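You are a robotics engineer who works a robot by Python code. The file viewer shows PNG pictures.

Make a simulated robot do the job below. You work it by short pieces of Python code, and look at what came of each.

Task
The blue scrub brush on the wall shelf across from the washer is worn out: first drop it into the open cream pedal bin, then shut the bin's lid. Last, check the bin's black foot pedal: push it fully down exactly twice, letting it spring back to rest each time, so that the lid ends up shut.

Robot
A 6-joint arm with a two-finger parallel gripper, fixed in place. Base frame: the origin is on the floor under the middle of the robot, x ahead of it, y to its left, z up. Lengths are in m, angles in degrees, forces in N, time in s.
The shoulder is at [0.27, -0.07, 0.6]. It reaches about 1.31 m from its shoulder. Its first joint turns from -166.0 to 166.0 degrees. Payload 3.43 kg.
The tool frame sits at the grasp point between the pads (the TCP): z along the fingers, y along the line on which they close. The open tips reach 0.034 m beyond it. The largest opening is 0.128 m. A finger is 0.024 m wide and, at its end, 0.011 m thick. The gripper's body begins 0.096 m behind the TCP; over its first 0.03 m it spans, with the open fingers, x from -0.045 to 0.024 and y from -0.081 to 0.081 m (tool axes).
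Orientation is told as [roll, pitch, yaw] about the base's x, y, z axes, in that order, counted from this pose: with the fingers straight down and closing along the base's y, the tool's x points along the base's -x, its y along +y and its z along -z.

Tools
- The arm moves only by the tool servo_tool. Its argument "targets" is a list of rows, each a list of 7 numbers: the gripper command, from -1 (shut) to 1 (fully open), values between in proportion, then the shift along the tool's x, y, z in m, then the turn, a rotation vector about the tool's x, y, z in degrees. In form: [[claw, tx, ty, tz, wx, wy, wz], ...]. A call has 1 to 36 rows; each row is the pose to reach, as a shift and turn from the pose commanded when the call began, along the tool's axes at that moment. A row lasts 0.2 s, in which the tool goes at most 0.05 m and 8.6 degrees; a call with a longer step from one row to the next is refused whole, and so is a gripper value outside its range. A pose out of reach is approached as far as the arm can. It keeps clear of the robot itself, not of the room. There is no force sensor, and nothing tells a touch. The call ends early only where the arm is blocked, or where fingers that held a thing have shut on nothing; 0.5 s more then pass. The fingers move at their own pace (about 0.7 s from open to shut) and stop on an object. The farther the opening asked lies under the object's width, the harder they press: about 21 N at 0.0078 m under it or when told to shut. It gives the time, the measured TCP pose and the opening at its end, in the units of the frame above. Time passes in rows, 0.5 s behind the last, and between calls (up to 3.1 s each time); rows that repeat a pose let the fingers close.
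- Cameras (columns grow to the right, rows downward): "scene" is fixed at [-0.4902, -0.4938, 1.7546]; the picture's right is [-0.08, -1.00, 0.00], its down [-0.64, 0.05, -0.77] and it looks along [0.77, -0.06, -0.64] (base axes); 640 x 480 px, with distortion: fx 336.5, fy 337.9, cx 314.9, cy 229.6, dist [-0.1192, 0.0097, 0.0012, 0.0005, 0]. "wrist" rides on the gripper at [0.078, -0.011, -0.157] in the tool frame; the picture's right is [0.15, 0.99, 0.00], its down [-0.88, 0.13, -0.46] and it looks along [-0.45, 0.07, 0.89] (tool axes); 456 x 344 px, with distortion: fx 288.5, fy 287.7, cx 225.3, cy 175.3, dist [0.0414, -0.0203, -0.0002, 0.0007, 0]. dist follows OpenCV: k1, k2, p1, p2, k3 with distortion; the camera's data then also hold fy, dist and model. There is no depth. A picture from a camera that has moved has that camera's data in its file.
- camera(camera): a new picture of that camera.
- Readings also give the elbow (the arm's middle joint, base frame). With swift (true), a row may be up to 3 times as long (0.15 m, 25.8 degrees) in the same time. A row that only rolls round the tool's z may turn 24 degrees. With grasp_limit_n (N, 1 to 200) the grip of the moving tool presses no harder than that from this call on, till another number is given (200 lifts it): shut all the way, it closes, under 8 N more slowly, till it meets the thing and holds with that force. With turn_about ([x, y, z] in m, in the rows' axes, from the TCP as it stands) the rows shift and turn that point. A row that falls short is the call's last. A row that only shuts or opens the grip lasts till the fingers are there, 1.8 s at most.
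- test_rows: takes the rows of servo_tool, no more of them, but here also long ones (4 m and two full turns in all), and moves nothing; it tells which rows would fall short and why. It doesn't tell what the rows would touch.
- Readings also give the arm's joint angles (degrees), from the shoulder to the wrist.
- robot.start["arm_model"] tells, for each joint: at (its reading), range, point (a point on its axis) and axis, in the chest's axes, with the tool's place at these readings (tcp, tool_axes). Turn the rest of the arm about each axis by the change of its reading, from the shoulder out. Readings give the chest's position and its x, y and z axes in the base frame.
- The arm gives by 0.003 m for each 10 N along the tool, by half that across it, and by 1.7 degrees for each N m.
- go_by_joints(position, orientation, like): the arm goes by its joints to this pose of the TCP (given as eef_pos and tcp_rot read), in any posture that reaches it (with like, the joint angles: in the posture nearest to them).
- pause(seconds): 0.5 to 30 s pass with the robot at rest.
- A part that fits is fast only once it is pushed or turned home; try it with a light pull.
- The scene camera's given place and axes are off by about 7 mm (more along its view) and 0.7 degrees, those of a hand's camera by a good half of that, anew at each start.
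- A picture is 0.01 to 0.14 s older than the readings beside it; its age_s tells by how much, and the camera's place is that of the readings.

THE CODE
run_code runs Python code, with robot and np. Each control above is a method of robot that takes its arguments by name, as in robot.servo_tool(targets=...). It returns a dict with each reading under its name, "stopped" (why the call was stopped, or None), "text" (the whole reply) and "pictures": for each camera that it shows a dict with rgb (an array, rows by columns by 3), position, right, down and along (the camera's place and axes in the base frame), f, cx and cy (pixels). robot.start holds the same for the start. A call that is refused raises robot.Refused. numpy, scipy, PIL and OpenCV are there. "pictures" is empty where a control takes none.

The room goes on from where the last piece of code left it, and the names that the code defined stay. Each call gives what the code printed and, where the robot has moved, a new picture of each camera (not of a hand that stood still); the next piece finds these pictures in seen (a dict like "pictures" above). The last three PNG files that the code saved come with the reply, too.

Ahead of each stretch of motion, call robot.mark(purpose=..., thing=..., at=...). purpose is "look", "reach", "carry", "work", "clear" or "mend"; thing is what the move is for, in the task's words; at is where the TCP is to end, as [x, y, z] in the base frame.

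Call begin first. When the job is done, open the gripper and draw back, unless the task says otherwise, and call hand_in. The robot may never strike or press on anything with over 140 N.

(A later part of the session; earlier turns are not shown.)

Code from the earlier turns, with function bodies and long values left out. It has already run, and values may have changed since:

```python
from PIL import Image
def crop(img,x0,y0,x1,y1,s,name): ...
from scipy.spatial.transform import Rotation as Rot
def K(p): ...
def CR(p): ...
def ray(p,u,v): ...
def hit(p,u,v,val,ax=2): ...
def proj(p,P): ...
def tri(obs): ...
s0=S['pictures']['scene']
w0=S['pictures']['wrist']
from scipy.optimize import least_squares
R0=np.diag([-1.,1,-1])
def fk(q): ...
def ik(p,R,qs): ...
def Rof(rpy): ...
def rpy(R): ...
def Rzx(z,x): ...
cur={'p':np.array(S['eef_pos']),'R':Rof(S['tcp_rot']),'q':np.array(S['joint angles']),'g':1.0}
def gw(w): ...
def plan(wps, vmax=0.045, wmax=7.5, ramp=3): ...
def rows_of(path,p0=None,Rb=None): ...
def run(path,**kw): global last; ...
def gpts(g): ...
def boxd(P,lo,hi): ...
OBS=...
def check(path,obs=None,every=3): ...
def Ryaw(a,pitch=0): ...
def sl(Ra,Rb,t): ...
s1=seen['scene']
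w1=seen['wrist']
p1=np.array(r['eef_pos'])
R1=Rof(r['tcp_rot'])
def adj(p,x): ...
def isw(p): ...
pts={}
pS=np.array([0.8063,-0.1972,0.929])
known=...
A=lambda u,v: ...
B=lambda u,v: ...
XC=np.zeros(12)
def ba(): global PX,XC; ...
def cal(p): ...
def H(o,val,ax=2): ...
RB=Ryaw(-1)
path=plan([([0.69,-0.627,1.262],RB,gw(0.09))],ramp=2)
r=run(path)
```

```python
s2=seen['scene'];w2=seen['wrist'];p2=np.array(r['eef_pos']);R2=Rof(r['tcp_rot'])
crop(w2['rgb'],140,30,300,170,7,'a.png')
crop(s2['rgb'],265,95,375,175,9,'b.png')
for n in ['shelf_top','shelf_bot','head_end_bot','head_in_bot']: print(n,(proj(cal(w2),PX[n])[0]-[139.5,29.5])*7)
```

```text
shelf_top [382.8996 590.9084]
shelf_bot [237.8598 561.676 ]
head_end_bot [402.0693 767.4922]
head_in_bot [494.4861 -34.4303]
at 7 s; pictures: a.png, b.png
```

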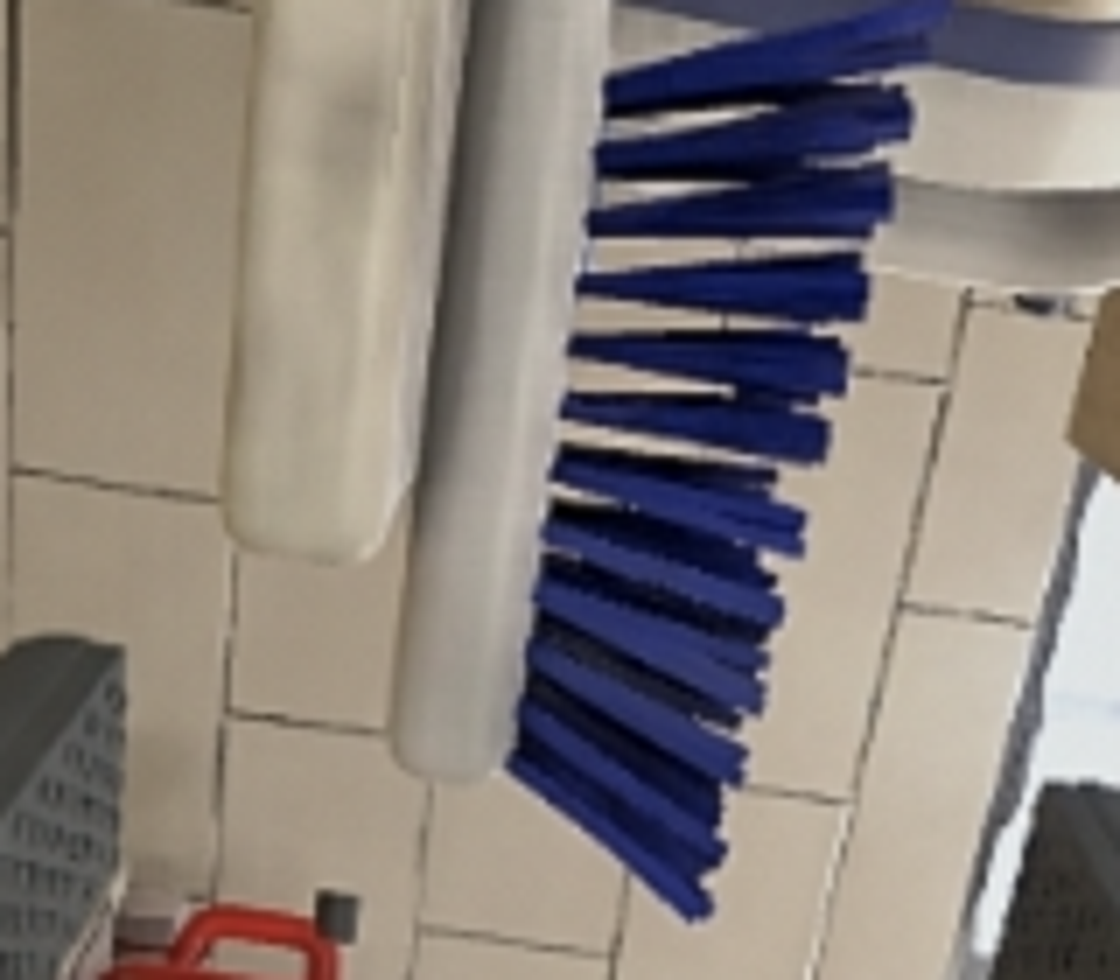

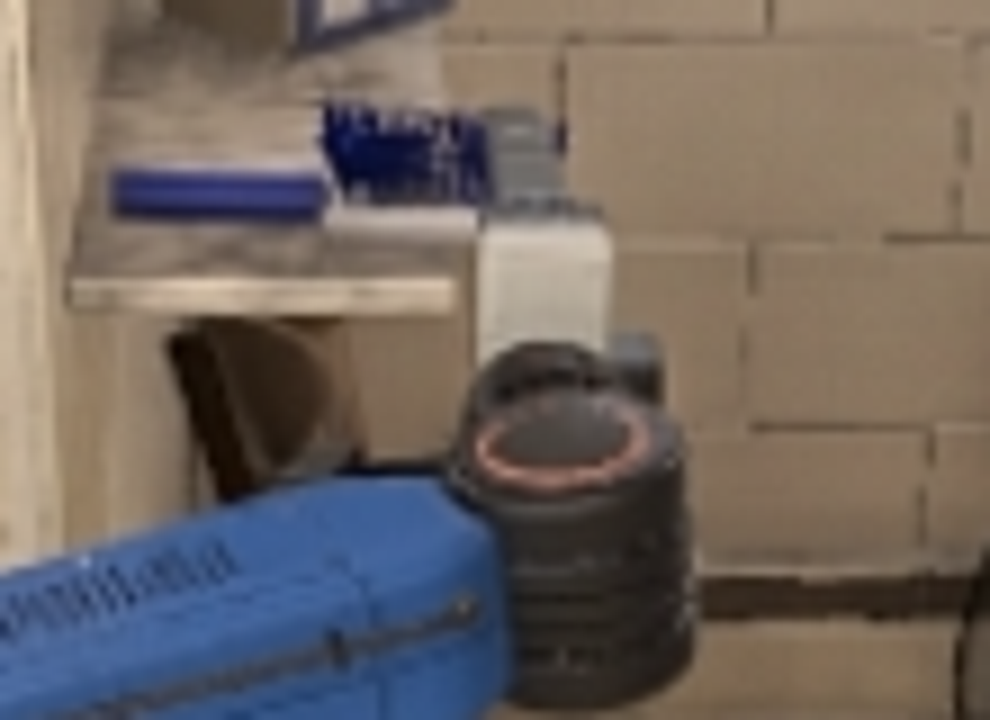

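```python
pg=np.array([0.797,-0.628,1.2615])
robot.mark(purpose='reach',thing='blue scrub brush',at=pg.tolist())
path=plan([(pg,RB,gw(0.09))],vmax=0.035,ramp=3)
path+=[(pg,RB,-1.0)]
r=run(path)
crop(r['pictures']['scene']['rgb'],265,85,375,165,9,'b.png')
```

```text
t 10.4 pos [ 0.7978 -0.6275  1.2612] err [ 0.0008  0.0005 -0.0003] [ 0.  0. -0.] w 0.0406 q [63.5  9.3  0.  73.3 86.3 62.7  8.2] stopped None
Traceback (most recent call last):
  File "code12", line 7, in <module>
    crop(r['pictures']['scene']['rgb'],265,85,375,165,9,'b.png')
         ~~~~~~~~~~~~~^^^^^^^^^
KeyError: 'scene'
at 10 s; pictures: scene, wrist
```

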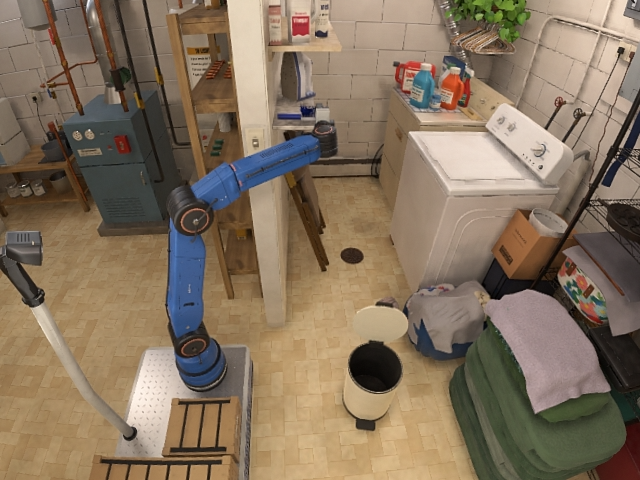

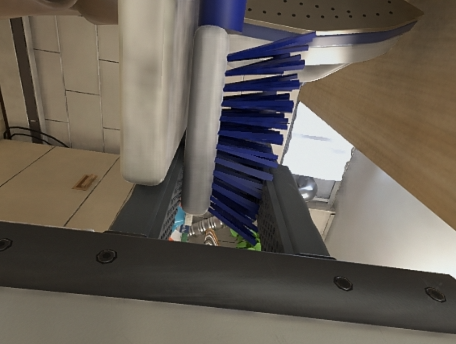

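```python
s3=seen['scene'];w3=seen['wrist']
avg=np.mean([s0['rgb'],s1['rgb'],s2['rgb'],s3['rgb']],0).astype(np.uint8)
crop(avg,330,295,420,435,8,'a.png')
C7=lambda u,v:(u/7+319.5,v/7+289.5)
rim=[C7(*a) for a in [(197,520),(215,455),(275,392),(500,428),(560,490),(579,560),(560,630),(500,697),(410,726),(320,704),(240,636),(205,575)]]
base=[C7(*a) for a in [(156,750),(163,805),(195,862),(240,902),(400,912),(445,885),(480,838)]]
cs=cal(s0)
def f(x):
    cx,cy,r,h=x
    return [np.linalg.norm(hit(cs,u,v,h)[:2]-[cx,cy])-r for u,v in rim]+[np.linalg.norm(hit(cs,u,v,0.003)[:2]-[cx,cy])-r-0.003 for u,v in base]
o=least_squares(f,[0.23,-0.84,0.12,0.3]);print(o.x,o.fun)
h=o.x[3]
print('hinge',hit(cs,*C7(345,355),h+.015),hit(cs,*C7(443,365),h+.015))
print('pedal',[hit(cs,*C7(u,v),0.035) for u,v in [(253,905),(385,915),(253,968),(383,980)]])
for x in (0.34,0.36,0.38,0.40,0.42): print('lid top',hit(cs,*C7(448,113),x,0),hit(cs,*C7(452,92),x,0))
```

```text
[ 0.2171 -0.8405  0.121   0.3429] [ 0.0001  0.0001  0.0018 -0.0047  0.0022  0.0028 -0.0007 -0.0003  0.0021
  0.     -0.0029 -0.0008 -0.0002  0.0011  0.0009  0.001  -0.0029 -0.0009
  0.0012]
hinge [ 0.3428 -0.837   0.3579] [ 0.3292 -0.9015  0.3579]
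pedal [array([ 0.1053, -0.7663,  0.035 ]), array([ 0.0892, -0.8573,  0.035 ]), array([ 0.0628, -0.7593,  0.035 ]), array([ 0.0457, -0.8472,  0.035 ])]
lid top [ 0.34   -0.8661  0.623 ] [ 0.34   -0.8654  0.6432]
lid top [ 0.36   -0.875   0.5958] [ 0.36   -0.8743  0.6164]
lid top [ 0.38   -0.884   0.5686] [ 0.38   -0.8833  0.5897]
lid top [ 0.4    -0.8929  0.5413] [ 0.4    -0.8922  0.563 ]
lid top [ 0.42   -0.9019  0.5141] [ 0.42   -0.9011  0.5362]
at 10 s; pictures: a.png
```

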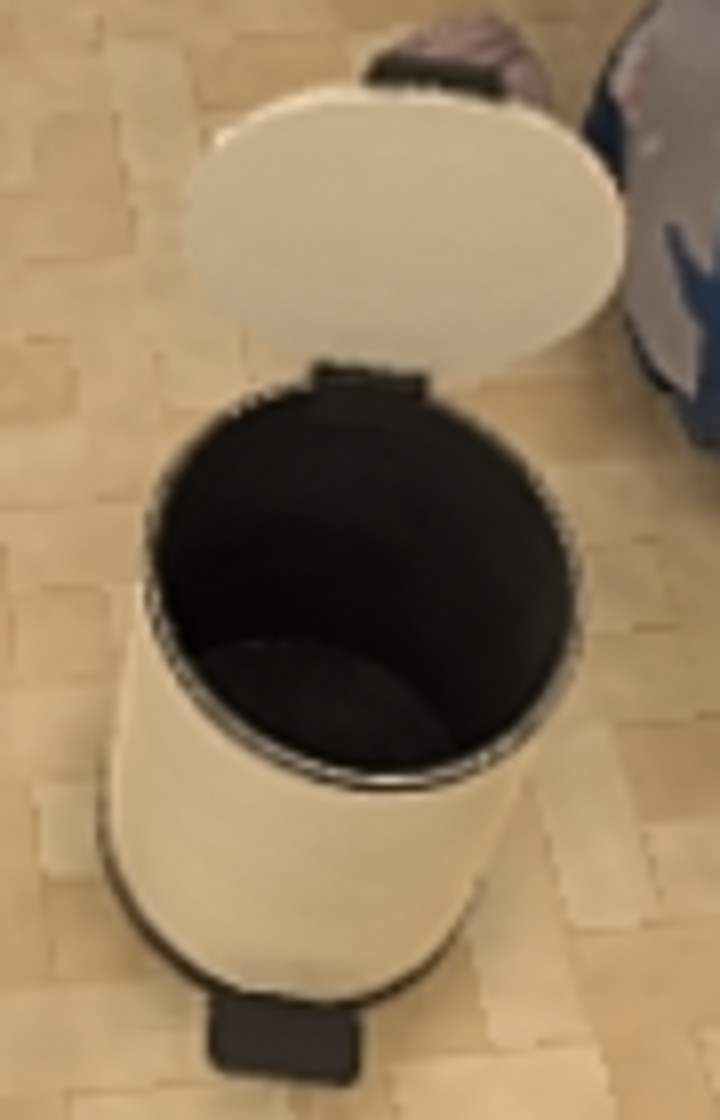

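```python
def Rstd(az,pitch):
    a=np.radians(az);b=np.radians(pitch);d=np.array([np.cos(a),np.sin(a),0]);Z=np.array([0,0,1.])
    return Rzx(d*np.cos(b)-Z*np.sin(b),-d*np.sin(b)-Z*np.cos(b))
RD=Rstd(-65,40)
pa=np.array([0.234,-0.876,0.55])
path=plan([([0.787,-0.64,1.28],RB,-1),([0.68,-0.70,1.28],sl(RB,RD,0.04),-1),([0.50,-0.78,1.15],sl(RB,RD,0.3),-1),([0.27,-0.865,0.76],sl(RB,RD,0.92),-1),(pa,RD,-1)],ramp=4)
OBS['lower']=([0.735,-0.612,1.22],[1.4,-0.44,1.239]);OBS['upper']=([0.75,-0.70,1.5],[1.5,-0.44,1.9])
OBS['lid']=([0.32,-1.0,0.34],[0.40,-0.75,0.615])
check(path)
for k,(lo,hi) in OBS.items(): print(k,min(boxd(np.array([p+R[:,0]*t for t in (0.05,0.11,0.17)]),lo,hi).min() for p,R,g in path).round(3))
print(len(path))
t=robot.test_rows(targets=rows_of(path))['text'];print(t)
if 'every row' in t:
    robot.mark(purpose='carry',thing='blue scrub brush',at=pa.tolist())
    r=run(path)
```

```text
0 [ 0.794 -0.632  1.269] [64. 10.  0. 72. 86. 63.  9.] 
3 [ 0.733 -0.674  1.28 ] [71. 12.  0. 67. 85. 70. 11.] 
6 [ 0.616 -0.73   1.258] [81. 15.  0. 63. 80. 80.  8.] 
9 [ 0.522 -0.771  1.173] [89. 15.  0. 68. 71. 83. -6.] 
12 [ 0.437 -0.805  1.076] [ 94.  14.   0.  75.  61.  78. -23.] 
15 [ 0.362 -0.833  0.969] [ 97.  13.   0.  85.  53.  65. -41.] 
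18 [ 0.302 -0.854  0.852] [ 98.  14.   0.  97.  53.  46. -60.] 
21 [ 0.261 -0.868  0.726] [ 99.  18.   0. 107.  67.  32. -85.] 
24 [ 0.239 -0.875  0.603] [ 100.   25.    0.  113.   94.   27. -119.] 
27 [ 0.234 -0.876  0.55 ] [ 101.   29.    0.  115.  105.   28. -132.] 
{'wall': [0.078, 0.126], 'rack': [0.309, 0.356], 'upper': [0.13, 0.199], 'lower': [0.012, 0.061], 'plat': [0.434, 0.186], 'lid': [0.028, 0.088]}
wall 0.012
rack 0.175
upper 0.22
lower 0.03
plat 0.472
lid 0.085
28
every row is in reach
t 17.1 pos [ 0.2333 -0.8775  0.55  ] err [-0.0007 -0.0015  0.    ] [-0.1  -0.26 -0.07] w 0.0409 q [ 100.6   29.     0.   114.6  105.4   27.8 -131.7] stopped None
at 17 s; pictures: scene, wrist
```

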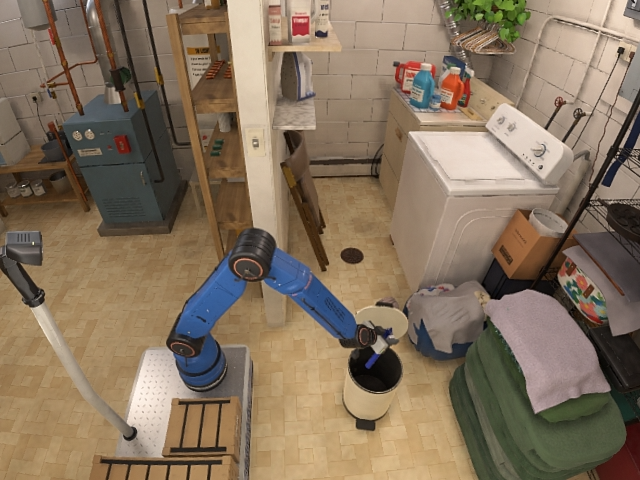

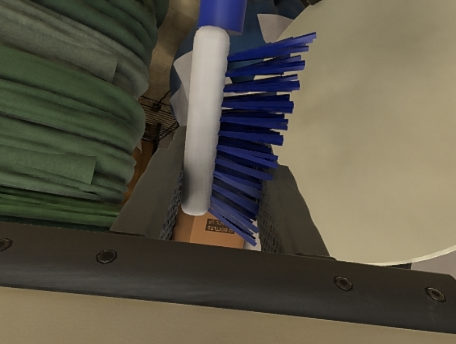

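```python
s4=seen['scene'];w4=seen['wrist']
im=w4['rgb'].astype(float)
crop(w4['rgb'],228,0,456,290,4,'a.png')
crop(s4['rgb'],330,295,420,435,8,'b.png')
C8=lambda u,v:(u/8+329.5,v/8+294.5)
lidS=[C8(*a) for a in [(185,230),(195,175),(225,130),(280,98),(340,86),(420,92),(510,110),(575,150),(615,200),(625,245),(610,295),(560,342),(490,368),(270,345),(215,300)]]
lidW=[(322,0),(300,15),(283,33),(342,262),(380,265),(420,260),(455,248)]
def lidplane(x):
    c=x[:3];yaw,ang,rad=x[3:6]
    d=np.array([np.cos(yaw),np.sin(yaw),0]);u=-d*np.cos(ang)+np.array([0,0,1])*np.sin(ang);n=d*np.sin(ang)+np.array([0,0,1])*np.cos(ang)
    return c,d,u,n,rad
def f(x):
    c,d,u,n,rad=lidplane(x);res=[]
    for p,L in ((cal(s0),lidS),(cal(w4),lidW)):
        for a,b in L:
            o,dd=ray(p,a,b);P=o+dd*((c-o)@n)/(dd@n);res.append(np.linalg.norm(P-c)-rad)
    return res+[(x[3]-np.radians(-12))*0.05]
o=least_squares(f,[0.35,-0.87,0.47,np.radians(-12),np.radians(97),0.12]);print(o.x[:3],np.degrees(o.x[3:5]),o.x[5],o.fun)
c,d,u,n,rad=lidplane(o.x);print('bottom',c-u*rad,'top',c+u*rad)
```

```text
[ 0.349  -0.8727  0.4741] [-15.4563  95.1009] 0.12313735595122408 [-0.002  -0.0018  0.0021  0.0034  0.0015 -0.0039 -0.0003 -0.0004  0.0005
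  0.0008  0.0008  0.     -0.0016  0.003   0.0006 -0.0036  0.0007  0.0014
  0.0016  0.0003 -0.0009 -0.0023 -0.003 ]
bottom [ 0.3385 -0.8697  0.3514] top [ 0.3596 -0.8756  0.5967]
at 17 s; pictures: a.png, b.png
```

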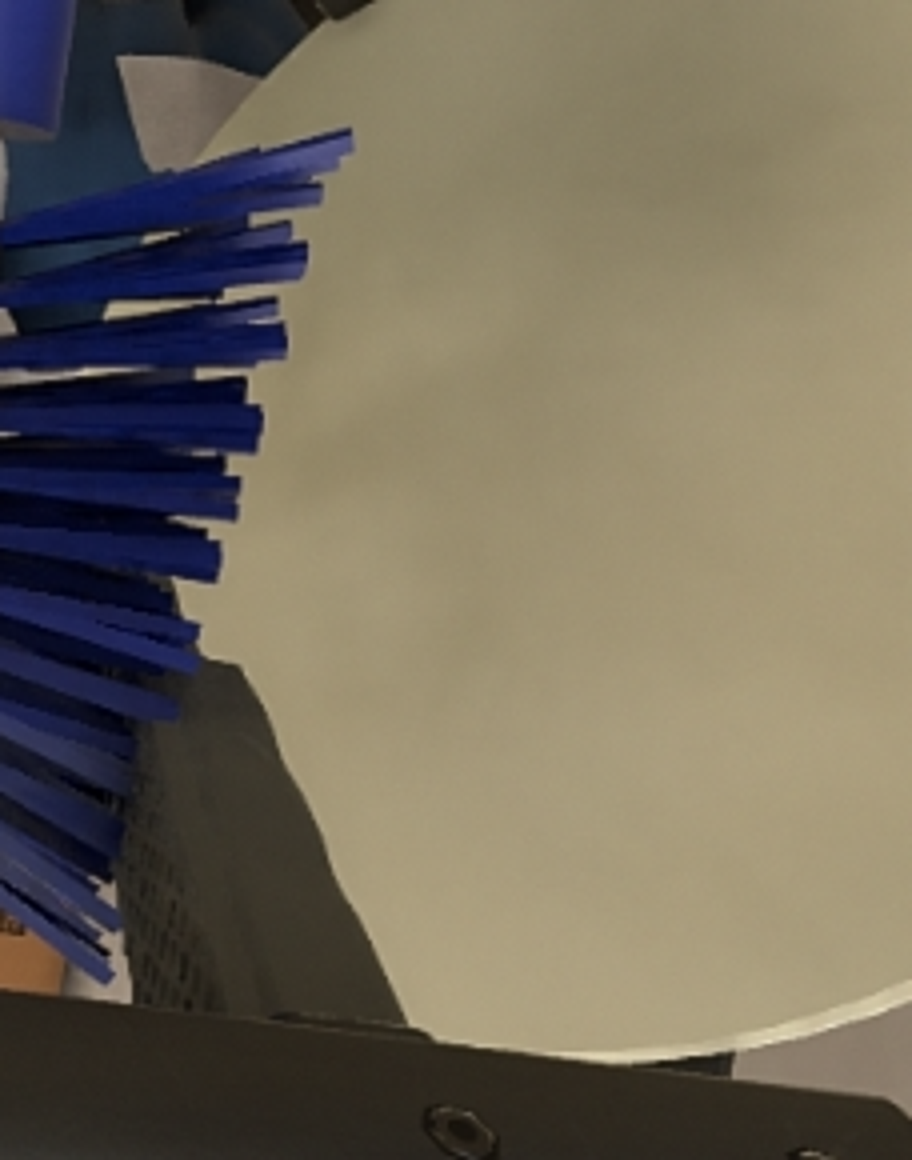

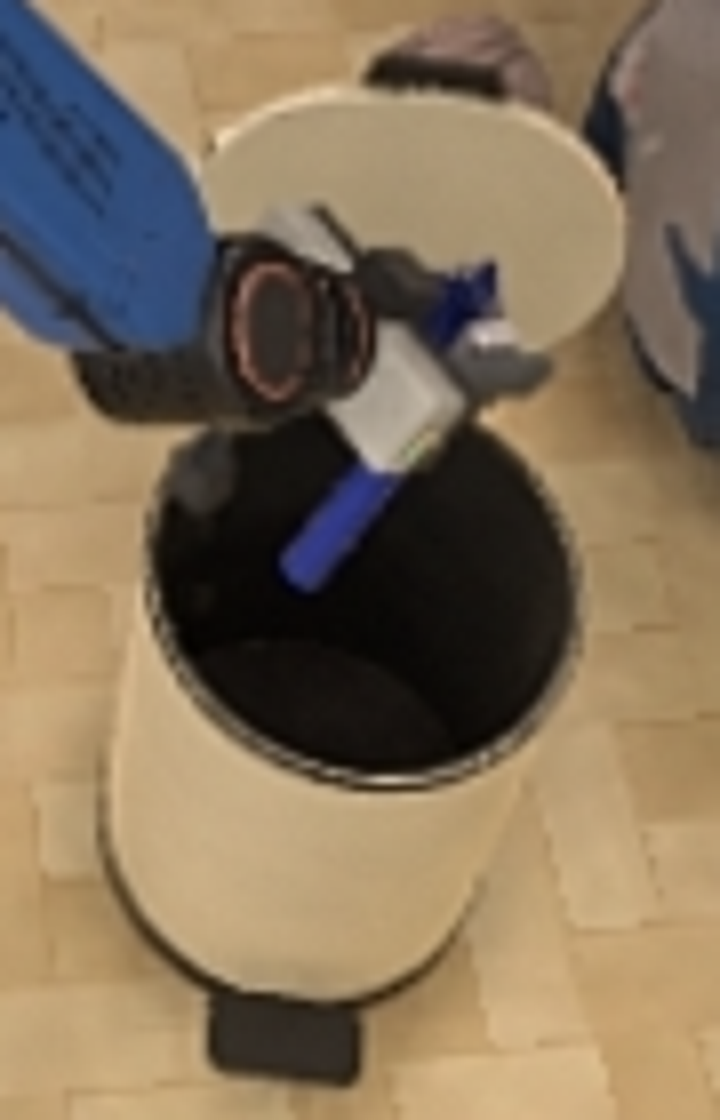

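```python
pd=np.array([0.233,-0.874,0.372])
robot.mark(purpose='carry',thing='blue scrub brush',at=pd.tolist())
path=plan([(pd,RD,-1)],vmax=0.04,ramp=3)+[(pd,RD,gw(0.085))]
check(path,{'plat':OBS['plat']})
r=run(path)
```

```text
0 [ 0.234 -0.876  0.541] [ 101.   30.    0.  115.  107.   28. -134.] 
3 [ 0.234 -0.875  0.461] [ 101.   37.    0.  116.  120.   31. -148.] 
6 [ 0.233 -0.874  0.381] [ 101.   44.    0.  116.  129.   35. -159.] 
8 [ 0.233 -0.874  0.372] [ 101.   45.    0.  116.  129.   35. -160.] 
{'plat': [0.364, 0.186]}
t 19.8 pos [ 0.2322 -0.8749  0.3741] err [-0.0008 -0.0009  0.0021] [-0.13 -0.2  -0.05] w 0.0846 q [ 100.8   44.     0.   115.8  129.1   35.5 -159.6] stopped None
at 20 s; pictures: scene, wrist
```

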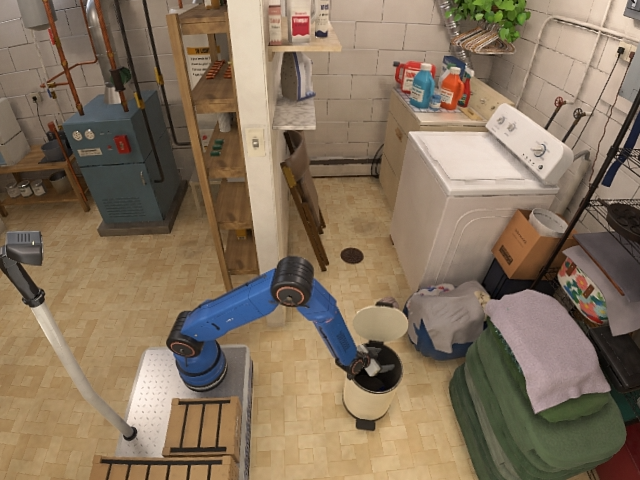

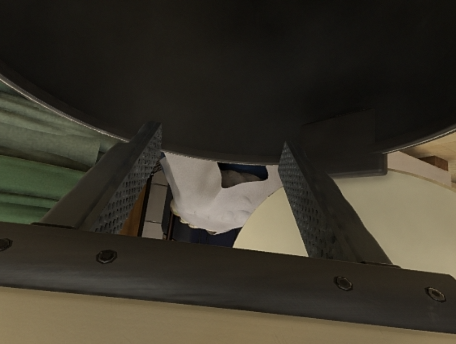

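```python
s5=seen['scene'];w5=seen['wrist'];p5=np.array(r['eef_pos']);R5=Rof(r['tcp_rot'])
g=lambda im:(255*(im/255.)**0.6).astype(np.uint8)
crop(g(s5['rgb']),330,295,420,435,8,'b.png')
crop(g(w5['rgb']),0,0,456,344,2,'a.png')
```

```text
at 20 s; pictures: b.png, a.png
```

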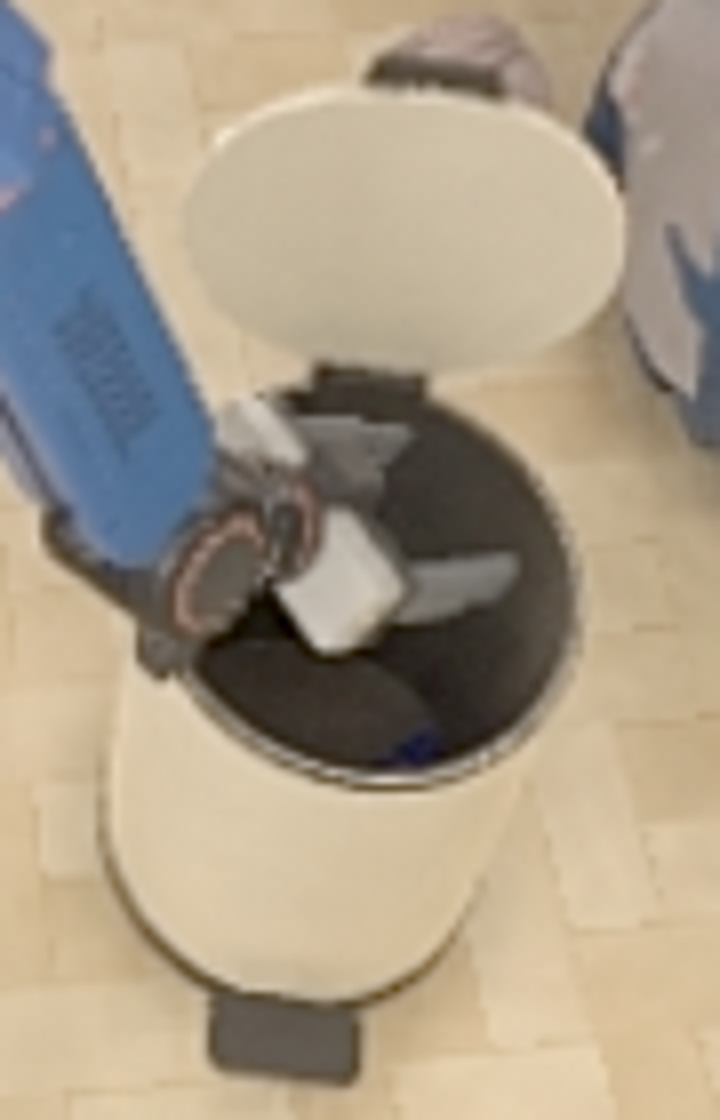

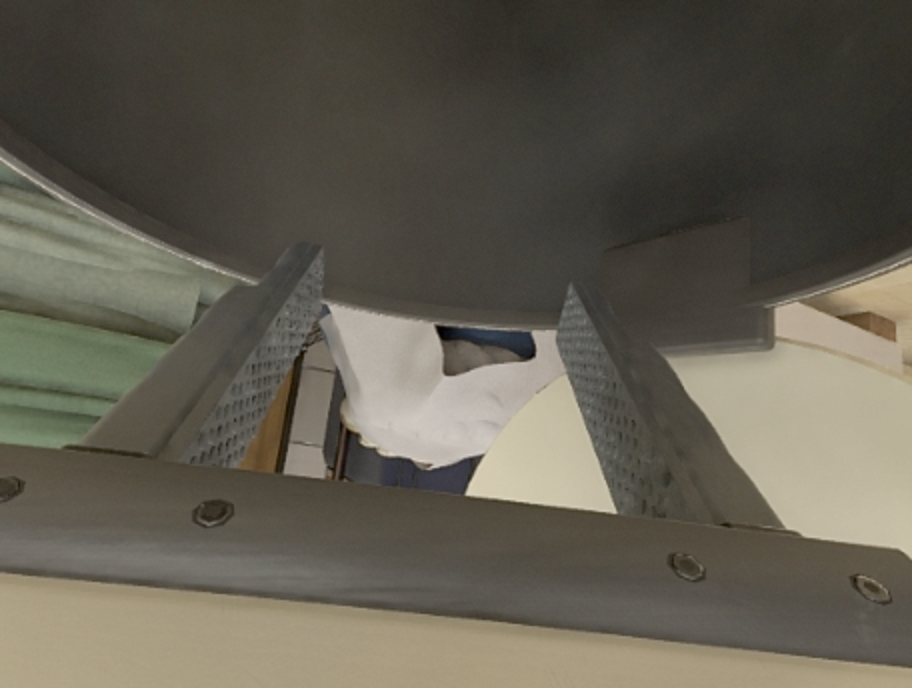

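```python
rimW=[(0,78),(40,103),(80,123),(120,138.5),(180,155),(220,161.5),(260,165),(400,148),(430,139),(455,128)]
def f(x):
    cx,cy,rr,h=x
    return [np.linalg.norm(hit(cs,u,v,h)[:2]-[cx,cy])-rr for u,v in rim]+[0.3*(np.linalg.norm(hit(cal(w5),u,v,h)[:2]-[cx,cy])-rr) for u,v in rimW]
o=least_squares(f,[0.217,-0.84,0.12,0.34]);print(o.x,o.fun)
RL=Ryaw(-13,90)
pl=np.array([0.366,-0.876,0.68])
path=plan([([0.235,-0.872,0.52],sl(RD,RL,0.3),gw(0.085)),([0.27,-0.87,0.665],sl(RD,RL,0.75),gw(0.07)),(pl,RL,gw(0.07))],ramp=3)
OBS['lid']=([0.335,-1.0,0.34],[0.40,-0.75,0.62])
check(path,{'lid':OBS['lid']},2)
t=robot.test_rows(targets=rows_of(path))['text'];print(t)
def lidclear(path):
    c,d,u,n,rad=lidplane([0.349,-0.8727,0.4741,np.radians(-13.5),np.radians(95),0.14]);out=[]
    for p,R,gg in path:
        Hh=p+gpts(gg)@R.T-c;a=Hh@n;b=np.maximum(np.linalg.norm(Hh-np.outer(a,n),axis=1)-rad,0);out.append(np.hypot(a,b).min())
    return np.array(out)
print(lidclear(path))
if 'every row' in t and lidclear(path).min()>0.02:
    robot.mark(purpose='reach',thing="bin's lid",at=pl.tolist())
    r=run(path)
```

```text
[ 0.2149 -0.8403  0.1206  0.3459] [ 0.0009  0.0011  0.0027 -0.0045  0.0019  0.0023 -0.0013 -0.001   0.0017
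 -0.0001 -0.0026 -0.0002  0.0002  0.0004  0.0006  0.0006  0.0006  0.0003
  0.0003 -0.0018 -0.0017 -0.0022]
0 [ 0.233 -0.874  0.383] [ 100.   43.    0.  116.  128.   34. -158.] 
2 [ 0.233 -0.873  0.436] [  99.   38.    0.  115.  118.   25. -142.] 
4 [ 0.235 -0.872  0.522] [ 97.  30.   0. 110.  64.  16. -78.] 
6 [ 0.245 -0.871  0.607] [ 94.  26.   0. 102.  15.  30. -20.] 
8 [ 0.27  -0.87   0.665] [91. 26.  0. 91.  3. 50.  1.] 
10 [ 0.334 -0.874  0.679] [86. 30.  0. 82.  0. 64. 15.] 
12 [ 0.366 -0.876  0.68 ] [83. 32.  0. 79. -0. 69. 20.] 
{'lid': [0.014, 0.077]}
every row is in reach
[0.0403 0.0422 0.0448 0.0481 0.0494 0.0543 0.0539 0.05   0.0469 0.03
 0.0324 0.044  0.0443]
t 23.2 pos [ 0.3678 -0.8776  0.6837] err [ 0.0018 -0.0016  0.0037] [-0.07  0.12 -0.2 ] w 0.0696 q [83.1 31.4  0.  78.7 -0.1 69.6 20. ] stopped None
at 23 s; pictures: scene, wrist
```

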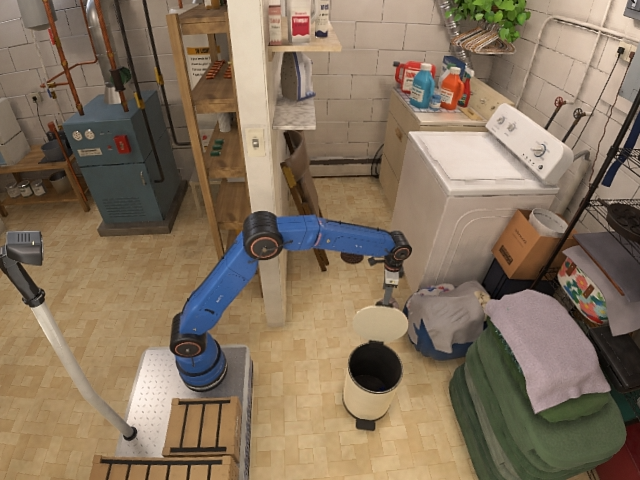

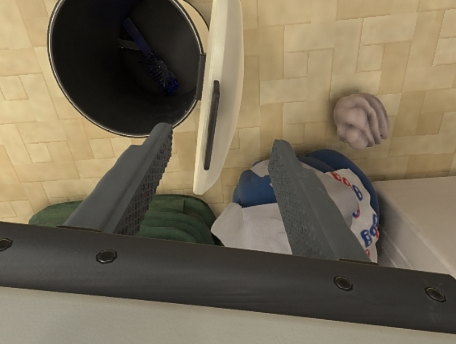

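```python
s6=seen['scene'];w6=seen['wrist'];p6=np.array(r['eef_pos']);R6=Rof(r['tcp_rot'])
crop(g(w6['rgb']),150,0,300,210,5,'a.png')
crop(g(s6['rgb']),350,260,420,360,10,'b.png')
print(tri([(cal(w6),216.5,81),(cal(s0),*C8(378,58))]),tri([(cal(w6),206.5,169),(cal(s0),*C8(503,68))]))
print(tri([(cal(w6),203,54),(cal(s0),*C8(315,364)),(cal(w5),386,174)]),tri([(cal(w6),198,99),(cal(s0),*C8(428,375))]))
print([ (hit(cal(w6),u,v,0.345)[:2]-[0.215,-0.8403]) for u,v in [(47,37),(135,137),(75,108)]])
```

```text
(array([ 0.3666, -0.8405,  0.6177]), [np.float64(0.0032628602311632186), np.float64(0.0032628602311632784)]) (array([ 0.3522, -0.9077,  0.6201]), [np.float64(0.00023773171810307392), np.float64(0.00023773171810315689)])
(array([ 0.34  , -0.838 ,  0.3595]), [np.float64(0.0012587665022208972), np.float64(0.002750462910199129), np.float64(0.002882049701514192)]) (array([ 0.3244, -0.9008,  0.3683]), [np.float64(0.0010425693780707424), np.float64(0.0010425693780708799)])
[array([-0.1113,  0.0434]), array([-0.0145, -0.125 ]), array([-0.1042, -0.066 ])]
at 23 s; pictures: a.png, b.png
```

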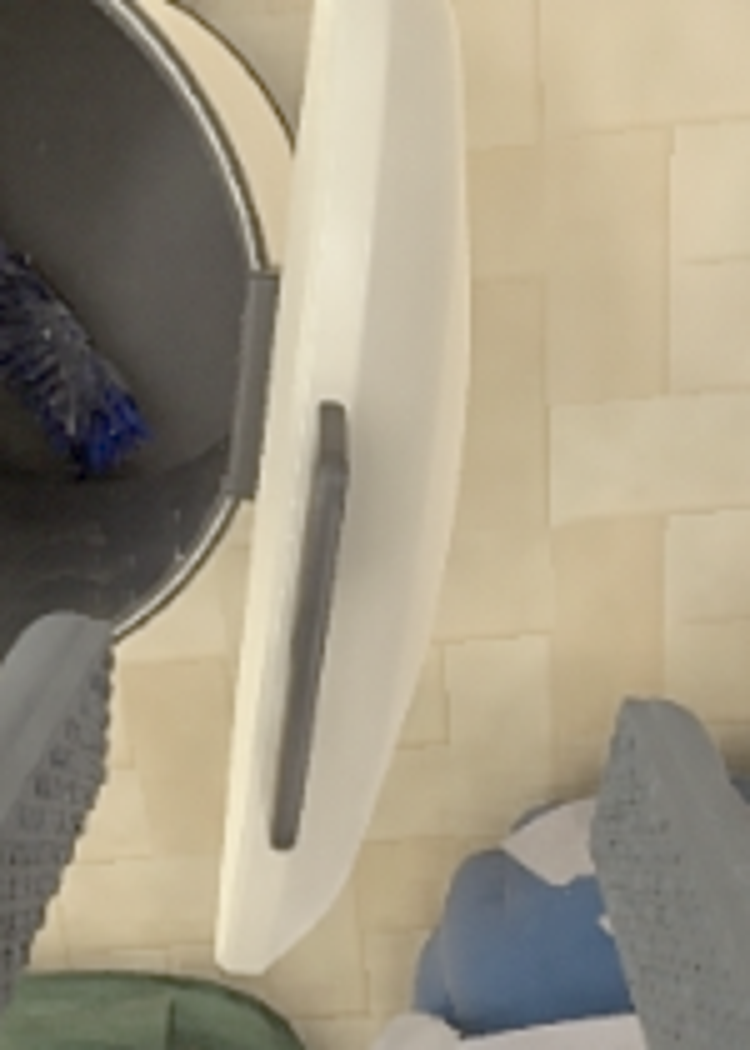

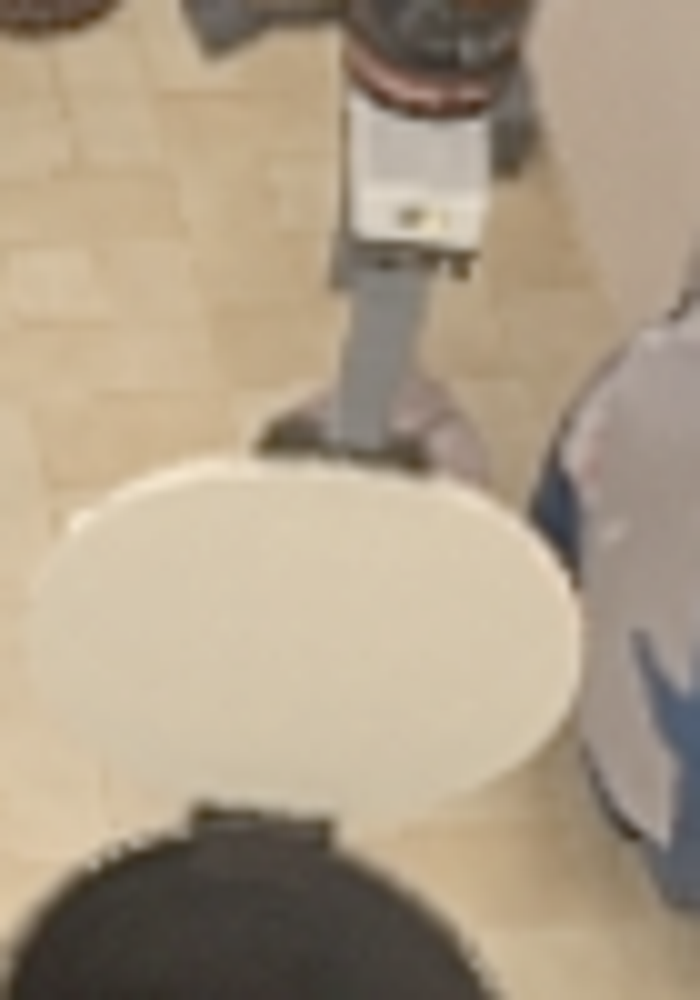

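```python
cur['p']=cur['p']+np.array([0.0008,-0.001,0.003])
YAW=-13;D=np.array([np.cos(np.radians(YAW)),np.sin(np.radians(YAW)),0]);Z=np.array([0,0,1.])
HG=np.array([0.336,-0.869,0.352]);WL=0.04
def lidpose(th):
    f_=(90.7-th)/90.7; rr=0.242+0.013*min(f_,1)**2; R=Ryaw(YAW,90-65*min(f_,1))
    L=HG+rr*(-D*np.cos(np.radians(th))+Z*np.sin(np.radians(th)))
    return (L-0.034*R[:,2]+WL/2*R[:,1],R,gw(WL))
print(lidpose(90.7)[0],lidpose(9)[0])
pathA=plan([lidpose(90.7)],vmax=0.025,ramp=1)
sv=dict(cur);cur.update(p=pathA[-1][0],R=pathA[-1][1],g=gw(WL))
pathB=plan([lidpose(t) for t in np.linspace(90.7,9,12)[1:]],vmax=0.028,ramp=4)
cur.update(sv)
check(pathA+pathB,{'plat':([-0.6,-0.33,0],[0.12,0.3,0.6])})
t=robot.test_rows(targets=rows_of(pathA+pathB))['text'];print(t)
if 'every row' in t:
    robot.mark(purpose='work',thing="bin's lid",at=pathB[-1][0].tolist())
    r=run(pathA+pathB)
```

```text
[ 0.3584 -0.8742  0.628 ] [ 0.0749 -0.8087  0.4263]
0 [ 0.365 -0.877  0.674] [83. 32.  0. 79. -0. 69. 20.] 
3 [ 0.358 -0.874  0.628] [84. 33.  0. 83. -0. 64. 19.] 
6 [ 0.326 -0.867  0.628] [88. 32.  0. 86.  6. 61. 13.] 
9 [ 0.253 -0.85   0.614] [97. 31.  0. 91. 20. 58. -4.] 
12 [ 0.182 -0.834  0.578] [106.  33.   0.  94.  35.  59. -23.] 
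15 [ 0.124 -0.82   0.522] [113.  39.   0.  95.  47.  64. -39.] 
18 [ 0.086 -0.811  0.457] [119.  47.   0.  93.  55.  71. -50.] 
21 [ 0.075 -0.809  0.426] [120.  51.   0.  92.  58.  74. -54.] 
{'plat': [0.334, 0.057]}
every row is in reach
t 28.0 pos [ 0.0745 -0.8108  0.4226] err [-0.0004 -0.0021 -0.0037] [-0.09  0.07  0.1 ] w 0.0401 q [120.4  51.4   0.   92.2  57.7  74.5 -54.2] stopped None
at 28 s; pictures: scene, wrist
```

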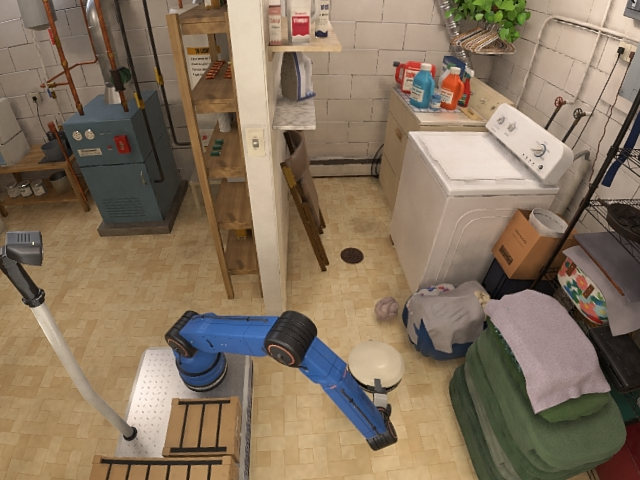

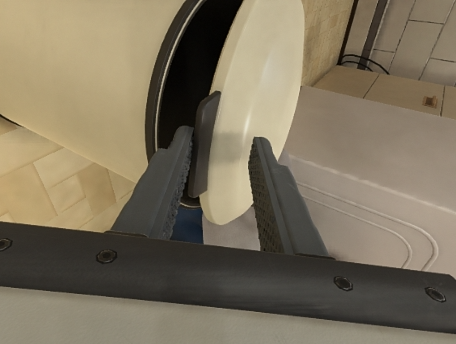

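```python
s7=seen['scene'];w7=seen['wrist']
cur['p']=cur['p']+np.array([-0.0004,-0.001,-0.0025])
BC=np.array([0.215,-0.8405,0]);LAT=np.cross(Z,D)
pe,Re,ge=lidpose(-3)
RP=Ryaw(YAW,55)
def tippose(rad,z,lat=0): return BC-rad*D+z*Z+lat*LAT-0.034*RP[:,2]
pathA=plan([lidpose(3),(pe-0.002*D,Re,ge)],vmax=0.018,ramp=1)
robot.mark(purpose='work',thing="bin's lid",at=pathA[-1][0].tolist())
r=run(pathA)
wl=robot.camera(camera='wrist')['pictures']['wrist'];Image.fromarray(wl['rgb']).save('a.png')
if not r['stopped']:
    pathB=plan([(pe-0.06*D-0.006*Z,Re,ge),(pe-0.09*D-0.08*Z,sl(Re,RP,0.3),gw(0.02)),(tippose(0.185,0.17),sl(Re,RP,0.8),-1),(tippose(0.165,0.085),RP,-1)],vmax=0.04,ramp=3)
    check(pathB,{'plat':([-0.6,-0.33,0],[0.12,0.3,0.5]),'deck':OBS['plat']})
    print([round(float(np.linalg.norm((p+gpts(gg)@R.T-BC)[:,:2],axis=1).min()-0.122),3) for p,R,gg in pathB])
    print(robot.test_rows(targets=rows_of(pathB))['text'])
    for z in (0.4,0.45,0.5): print(z,hit(cs,238,397,z),hit(cs,234,447,z))
    print(hit(cs,241,410,0.3),hit(cs,248,347,0.3))
```

```text
t 29.2 pos [ 0.063 -0.807  0.371] err [-0.0011 -0.0008 -0.0001] [-0.22 -0.05  0.2 ] w 0.0403 q [122.1  57.9   0.   89.7  60.9  78.7 -59.3] stopped None
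0 [ 0.055 -0.804  0.371] [123.  58.   0.  89.  60.  79. -59.] 
3 [-0.011 -0.789  0.339] [127.  61.   0.  85.  56.  79. -59.] 
6 [-0.001 -0.791  0.235] [123.  64.   0.  86.  50.  62. -58.] 
9 [ 0.03  -0.798  0.14 ] [119.  69.   0.  87.  50.  48. -57.] 
11 [ 0.035 -0.799  0.113] [118.  71.   0.  86.  50.  46. -58.] 
{'plat': [0.312, 0.096], 'deck': [0.332, 0.186]}
[-0.002, 0.017, 0.044, 0.068, 0.079, 0.078, 0.065, 0.053, 0.045, 0.039, 0.036, 0.034]
every row is in reach
0.4 [ 0.098  -0.2511  0.4   ] [-0.0919 -0.2479  0.4   ]
0.45 [ 0.0763 -0.2601  0.45  ] [-0.1066 -0.257   0.45  ]
0.5 [ 0.0545 -0.2691  0.5   ] [-0.1214 -0.2661  0.5   ]
[ 0.0844 -0.2495  0.3   ] [ 0.3842 -0.2641  0.3   ]
at 29 s; pictures: scene, wrist, a.png
```

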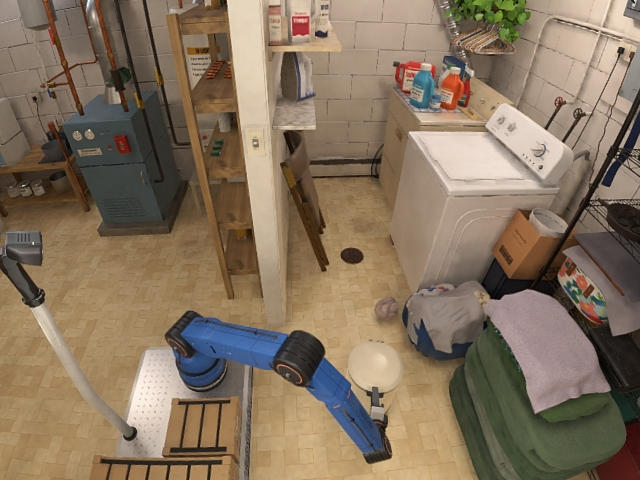

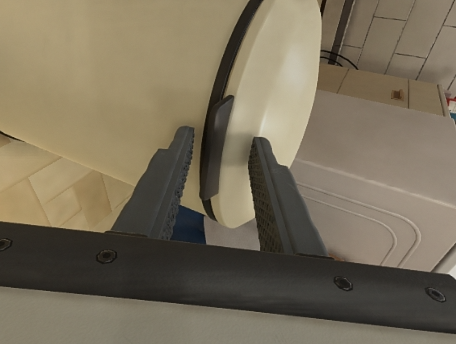

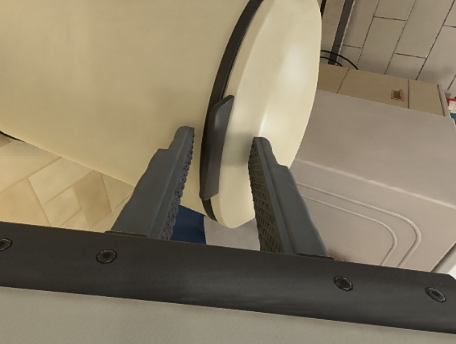

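```python
s8=seen['scene'];w8=seen['wrist']
robot.mark(purpose='reach',thing='black foot pedal',at=pathB[-1][0].tolist())
r=run(pathB)
```

```text
t 32.1 pos [ 0.0352 -0.8024  0.1105] err [-0.     -0.0034 -0.0024] [-0.13 -0.58  0.1 ] w 0.0002 q [118.3  70.6   0.   85.5  50.1  46.8 -57.9] stopped None
at 32 s; pictures: scene, wrist
```

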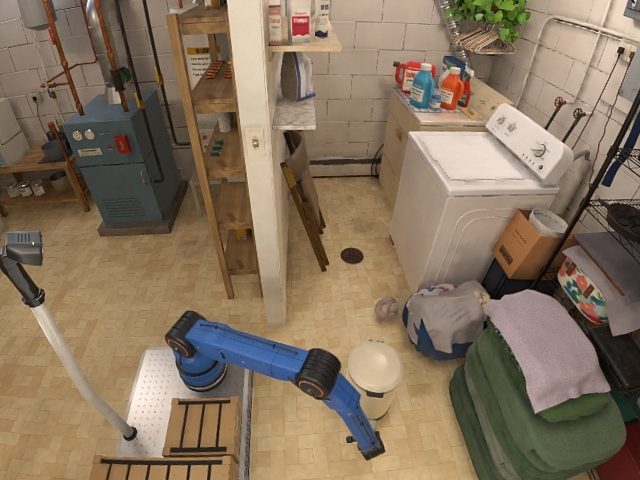

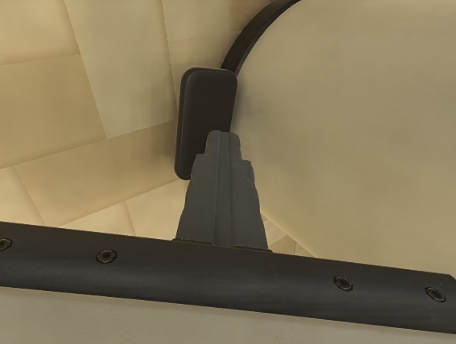

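```python
s9=seen['scene'];w9=seen['wrist'];p9=np.array(r['eef_pos']);R9=Rof(r['tcp_rot'])
crop(g(w9['rgb']),0,0,456,344,3,'a.png')
crop(g(s9['rgb']),320,325,420,465,7,'b.png')
```

```text
at 32 s; pictures: a.png, b.png
```

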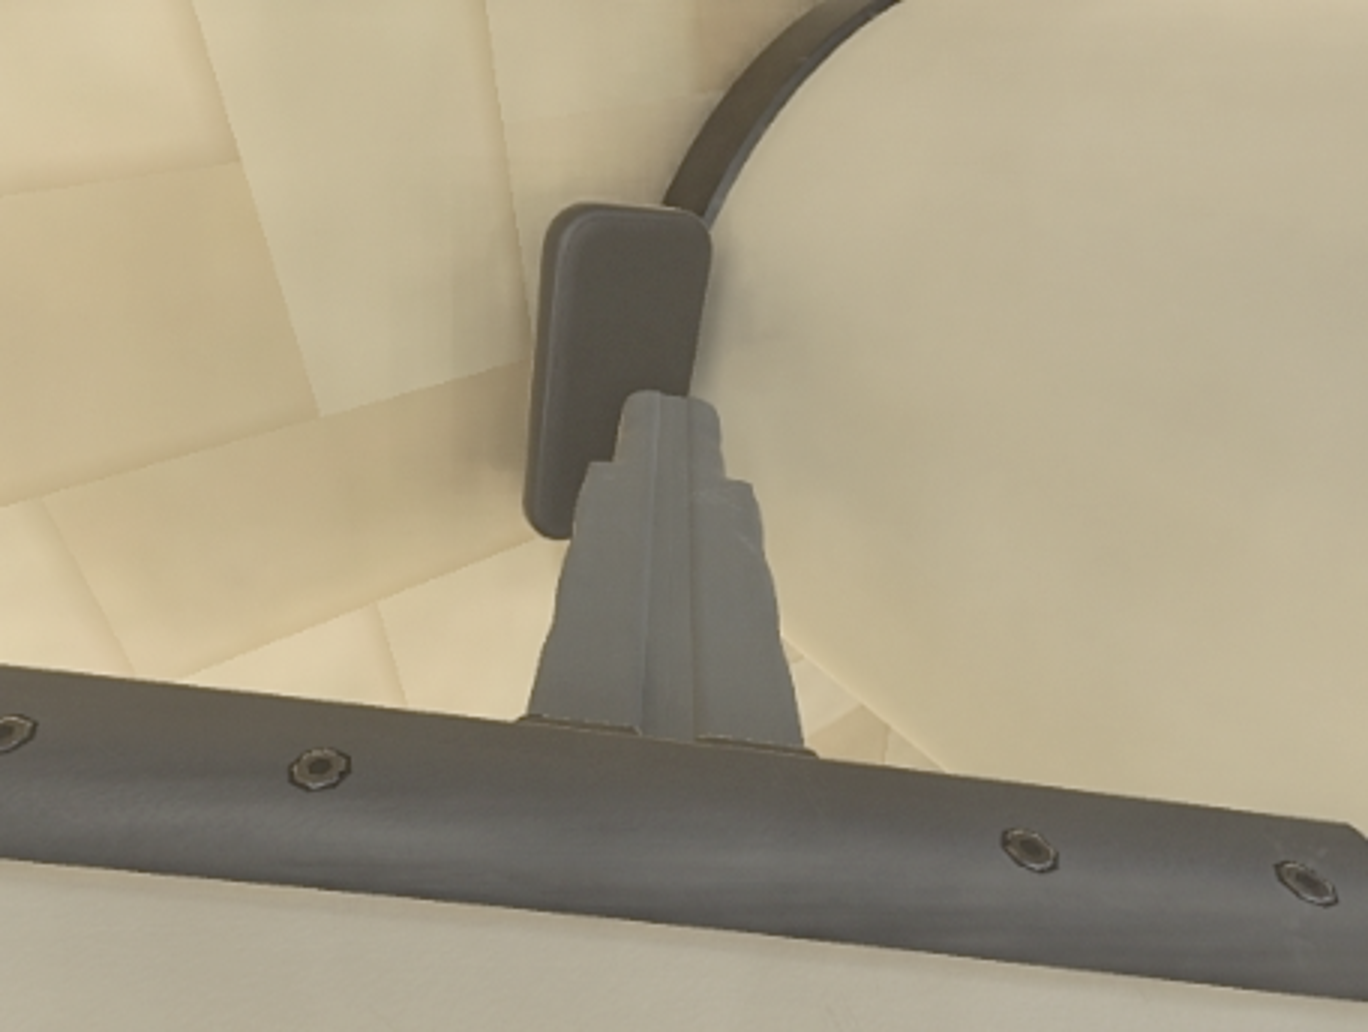

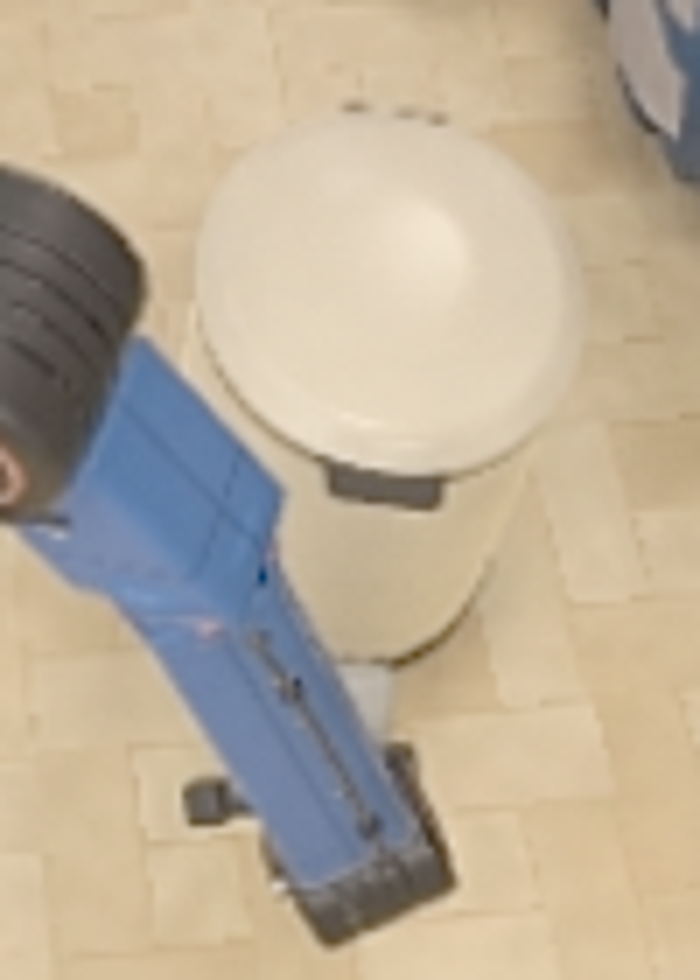

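```python
C3=lambda u,v:(u/3-.5,v/3-.5)
loc=lambda P:np.array([-(P-BC)@D,(P-BC)@LAT,P[2]])
cw=cal(w9)
print('ring foot',[ (loc(hit(cw,*C3(u,v),0)),np.linalg.norm(loc(hit(cw,*C3(u,v),0))[:2]).round(4)) for u,v in [(662,200),(710,115),(770,43),(822,2)]])
for z in (0.025,0.035,0.045,0.055):
    print(z,'W near side',loc(hit(cw,*C3(630,207),z)),'far side',loc(hit(cw,*C3(565,540),z)),'front',loc(hit(cw,*C3(545,370),z)),'rear',loc(hit(cw,*C3(700,330),z)))
    print('   S near',loc(hit(cs,*C8(208,1030),z)),'far',loc(hit(cs,*C8(362,1040),z)),'front',loc(hit(cs,*C8(285,1077),z)))
```

```text
ring foot [(array([0.114 , 0.0395, 0.    ]), np.float64(0.1206)), (array([0.1003, 0.0648, 0.    ]), np.float64(0.1194)), (array([0.0815, 0.0867, 0.    ]), np.float64(0.119)), (array([0.0635, 0.1002, 0.    ]), np.float64(0.1187))]
0.025 W near side [0.142  0.0406 0.025 ] far side [ 0.1519 -0.0616  0.025 ] front [ 0.1641 -0.0043  0.025 ] rear [0.1108 0.0058 0.025 ]
   S near [0.1416 0.0462 0.025 ] far [ 0.1357 -0.0478  0.025 ] front [ 0.1636 -0.002   0.025 ]
0.035 W near side [0.1487 0.0422 0.035 ] far side [ 0.1581 -0.0552  0.035 ] front [ 0.1697 -0.0006  0.035 ] rear [0.119 0.009 0.035]
   S near [0.1452 0.0469 0.035 ] far [ 0.1393 -0.0465  0.035 ] front [ 0.1671 -0.0009  0.035 ]
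0.045 W near side [0.1553 0.0437 0.045 ] far side [ 0.1643 -0.0488  0.045 ] front [0.1753 0.003  0.045 ] rear [0.1271 0.0121 0.045 ]
   S near [0.1488 0.0477 0.045 ] far [ 0.143  -0.0452  0.045 ] front [0.1706 0.0001 0.045 ]
0.055 W near side [0.1619 0.0452 0.055 ] far side [ 0.1704 -0.0424  0.055 ] front [0.1809 0.0067 0.055 ] rear [0.1352 0.0153 0.055 ]
   S near [0.1524 0.0485 0.055 ] far [ 0.1466 -0.0438  0.055 ] front [0.174  0.0012 0.055 ]
at 32 s; pictures: none, as the robot has not moved
```

```python
robot.mark(purpose='work',thing='black foot pedal',at=tippose(0.153,0.03).tolist())
path=[(tippose(rad,z),RP,-1) for rad,z in [(0.160,0.077),(0.155,0.064),(0.153,0.054),(0.153,0.048),(0.153,0.044),(0.153,0.040),(0.153,0.037)]]
r=run(path)
sa=robot.camera(camera='scene')['pictures']['scene'];wa=robot.camera(camera='wrist')['pictures']['wrist']
crop(g(wa['rgb']),100,0,356,260,4,'a.png');crop(g(sa['rgb']),320,285,420,465,6,'b.png')
print(fk(cur['q'])[0])
```

```text
t 34.0 pos [ 0.0491 -0.8034  0.0683] err [ 0.0022 -0.0017  0.0034] [ 0.05 -1.14  0.3 ] w 0.0002 q [117.6  74.6   0.   83.   52.   46.5 -59.4] stopped None
[ 0.0486 -0.8033  0.0734]
at 34 s; pictures: scene, wrist, a.png, b.png
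```

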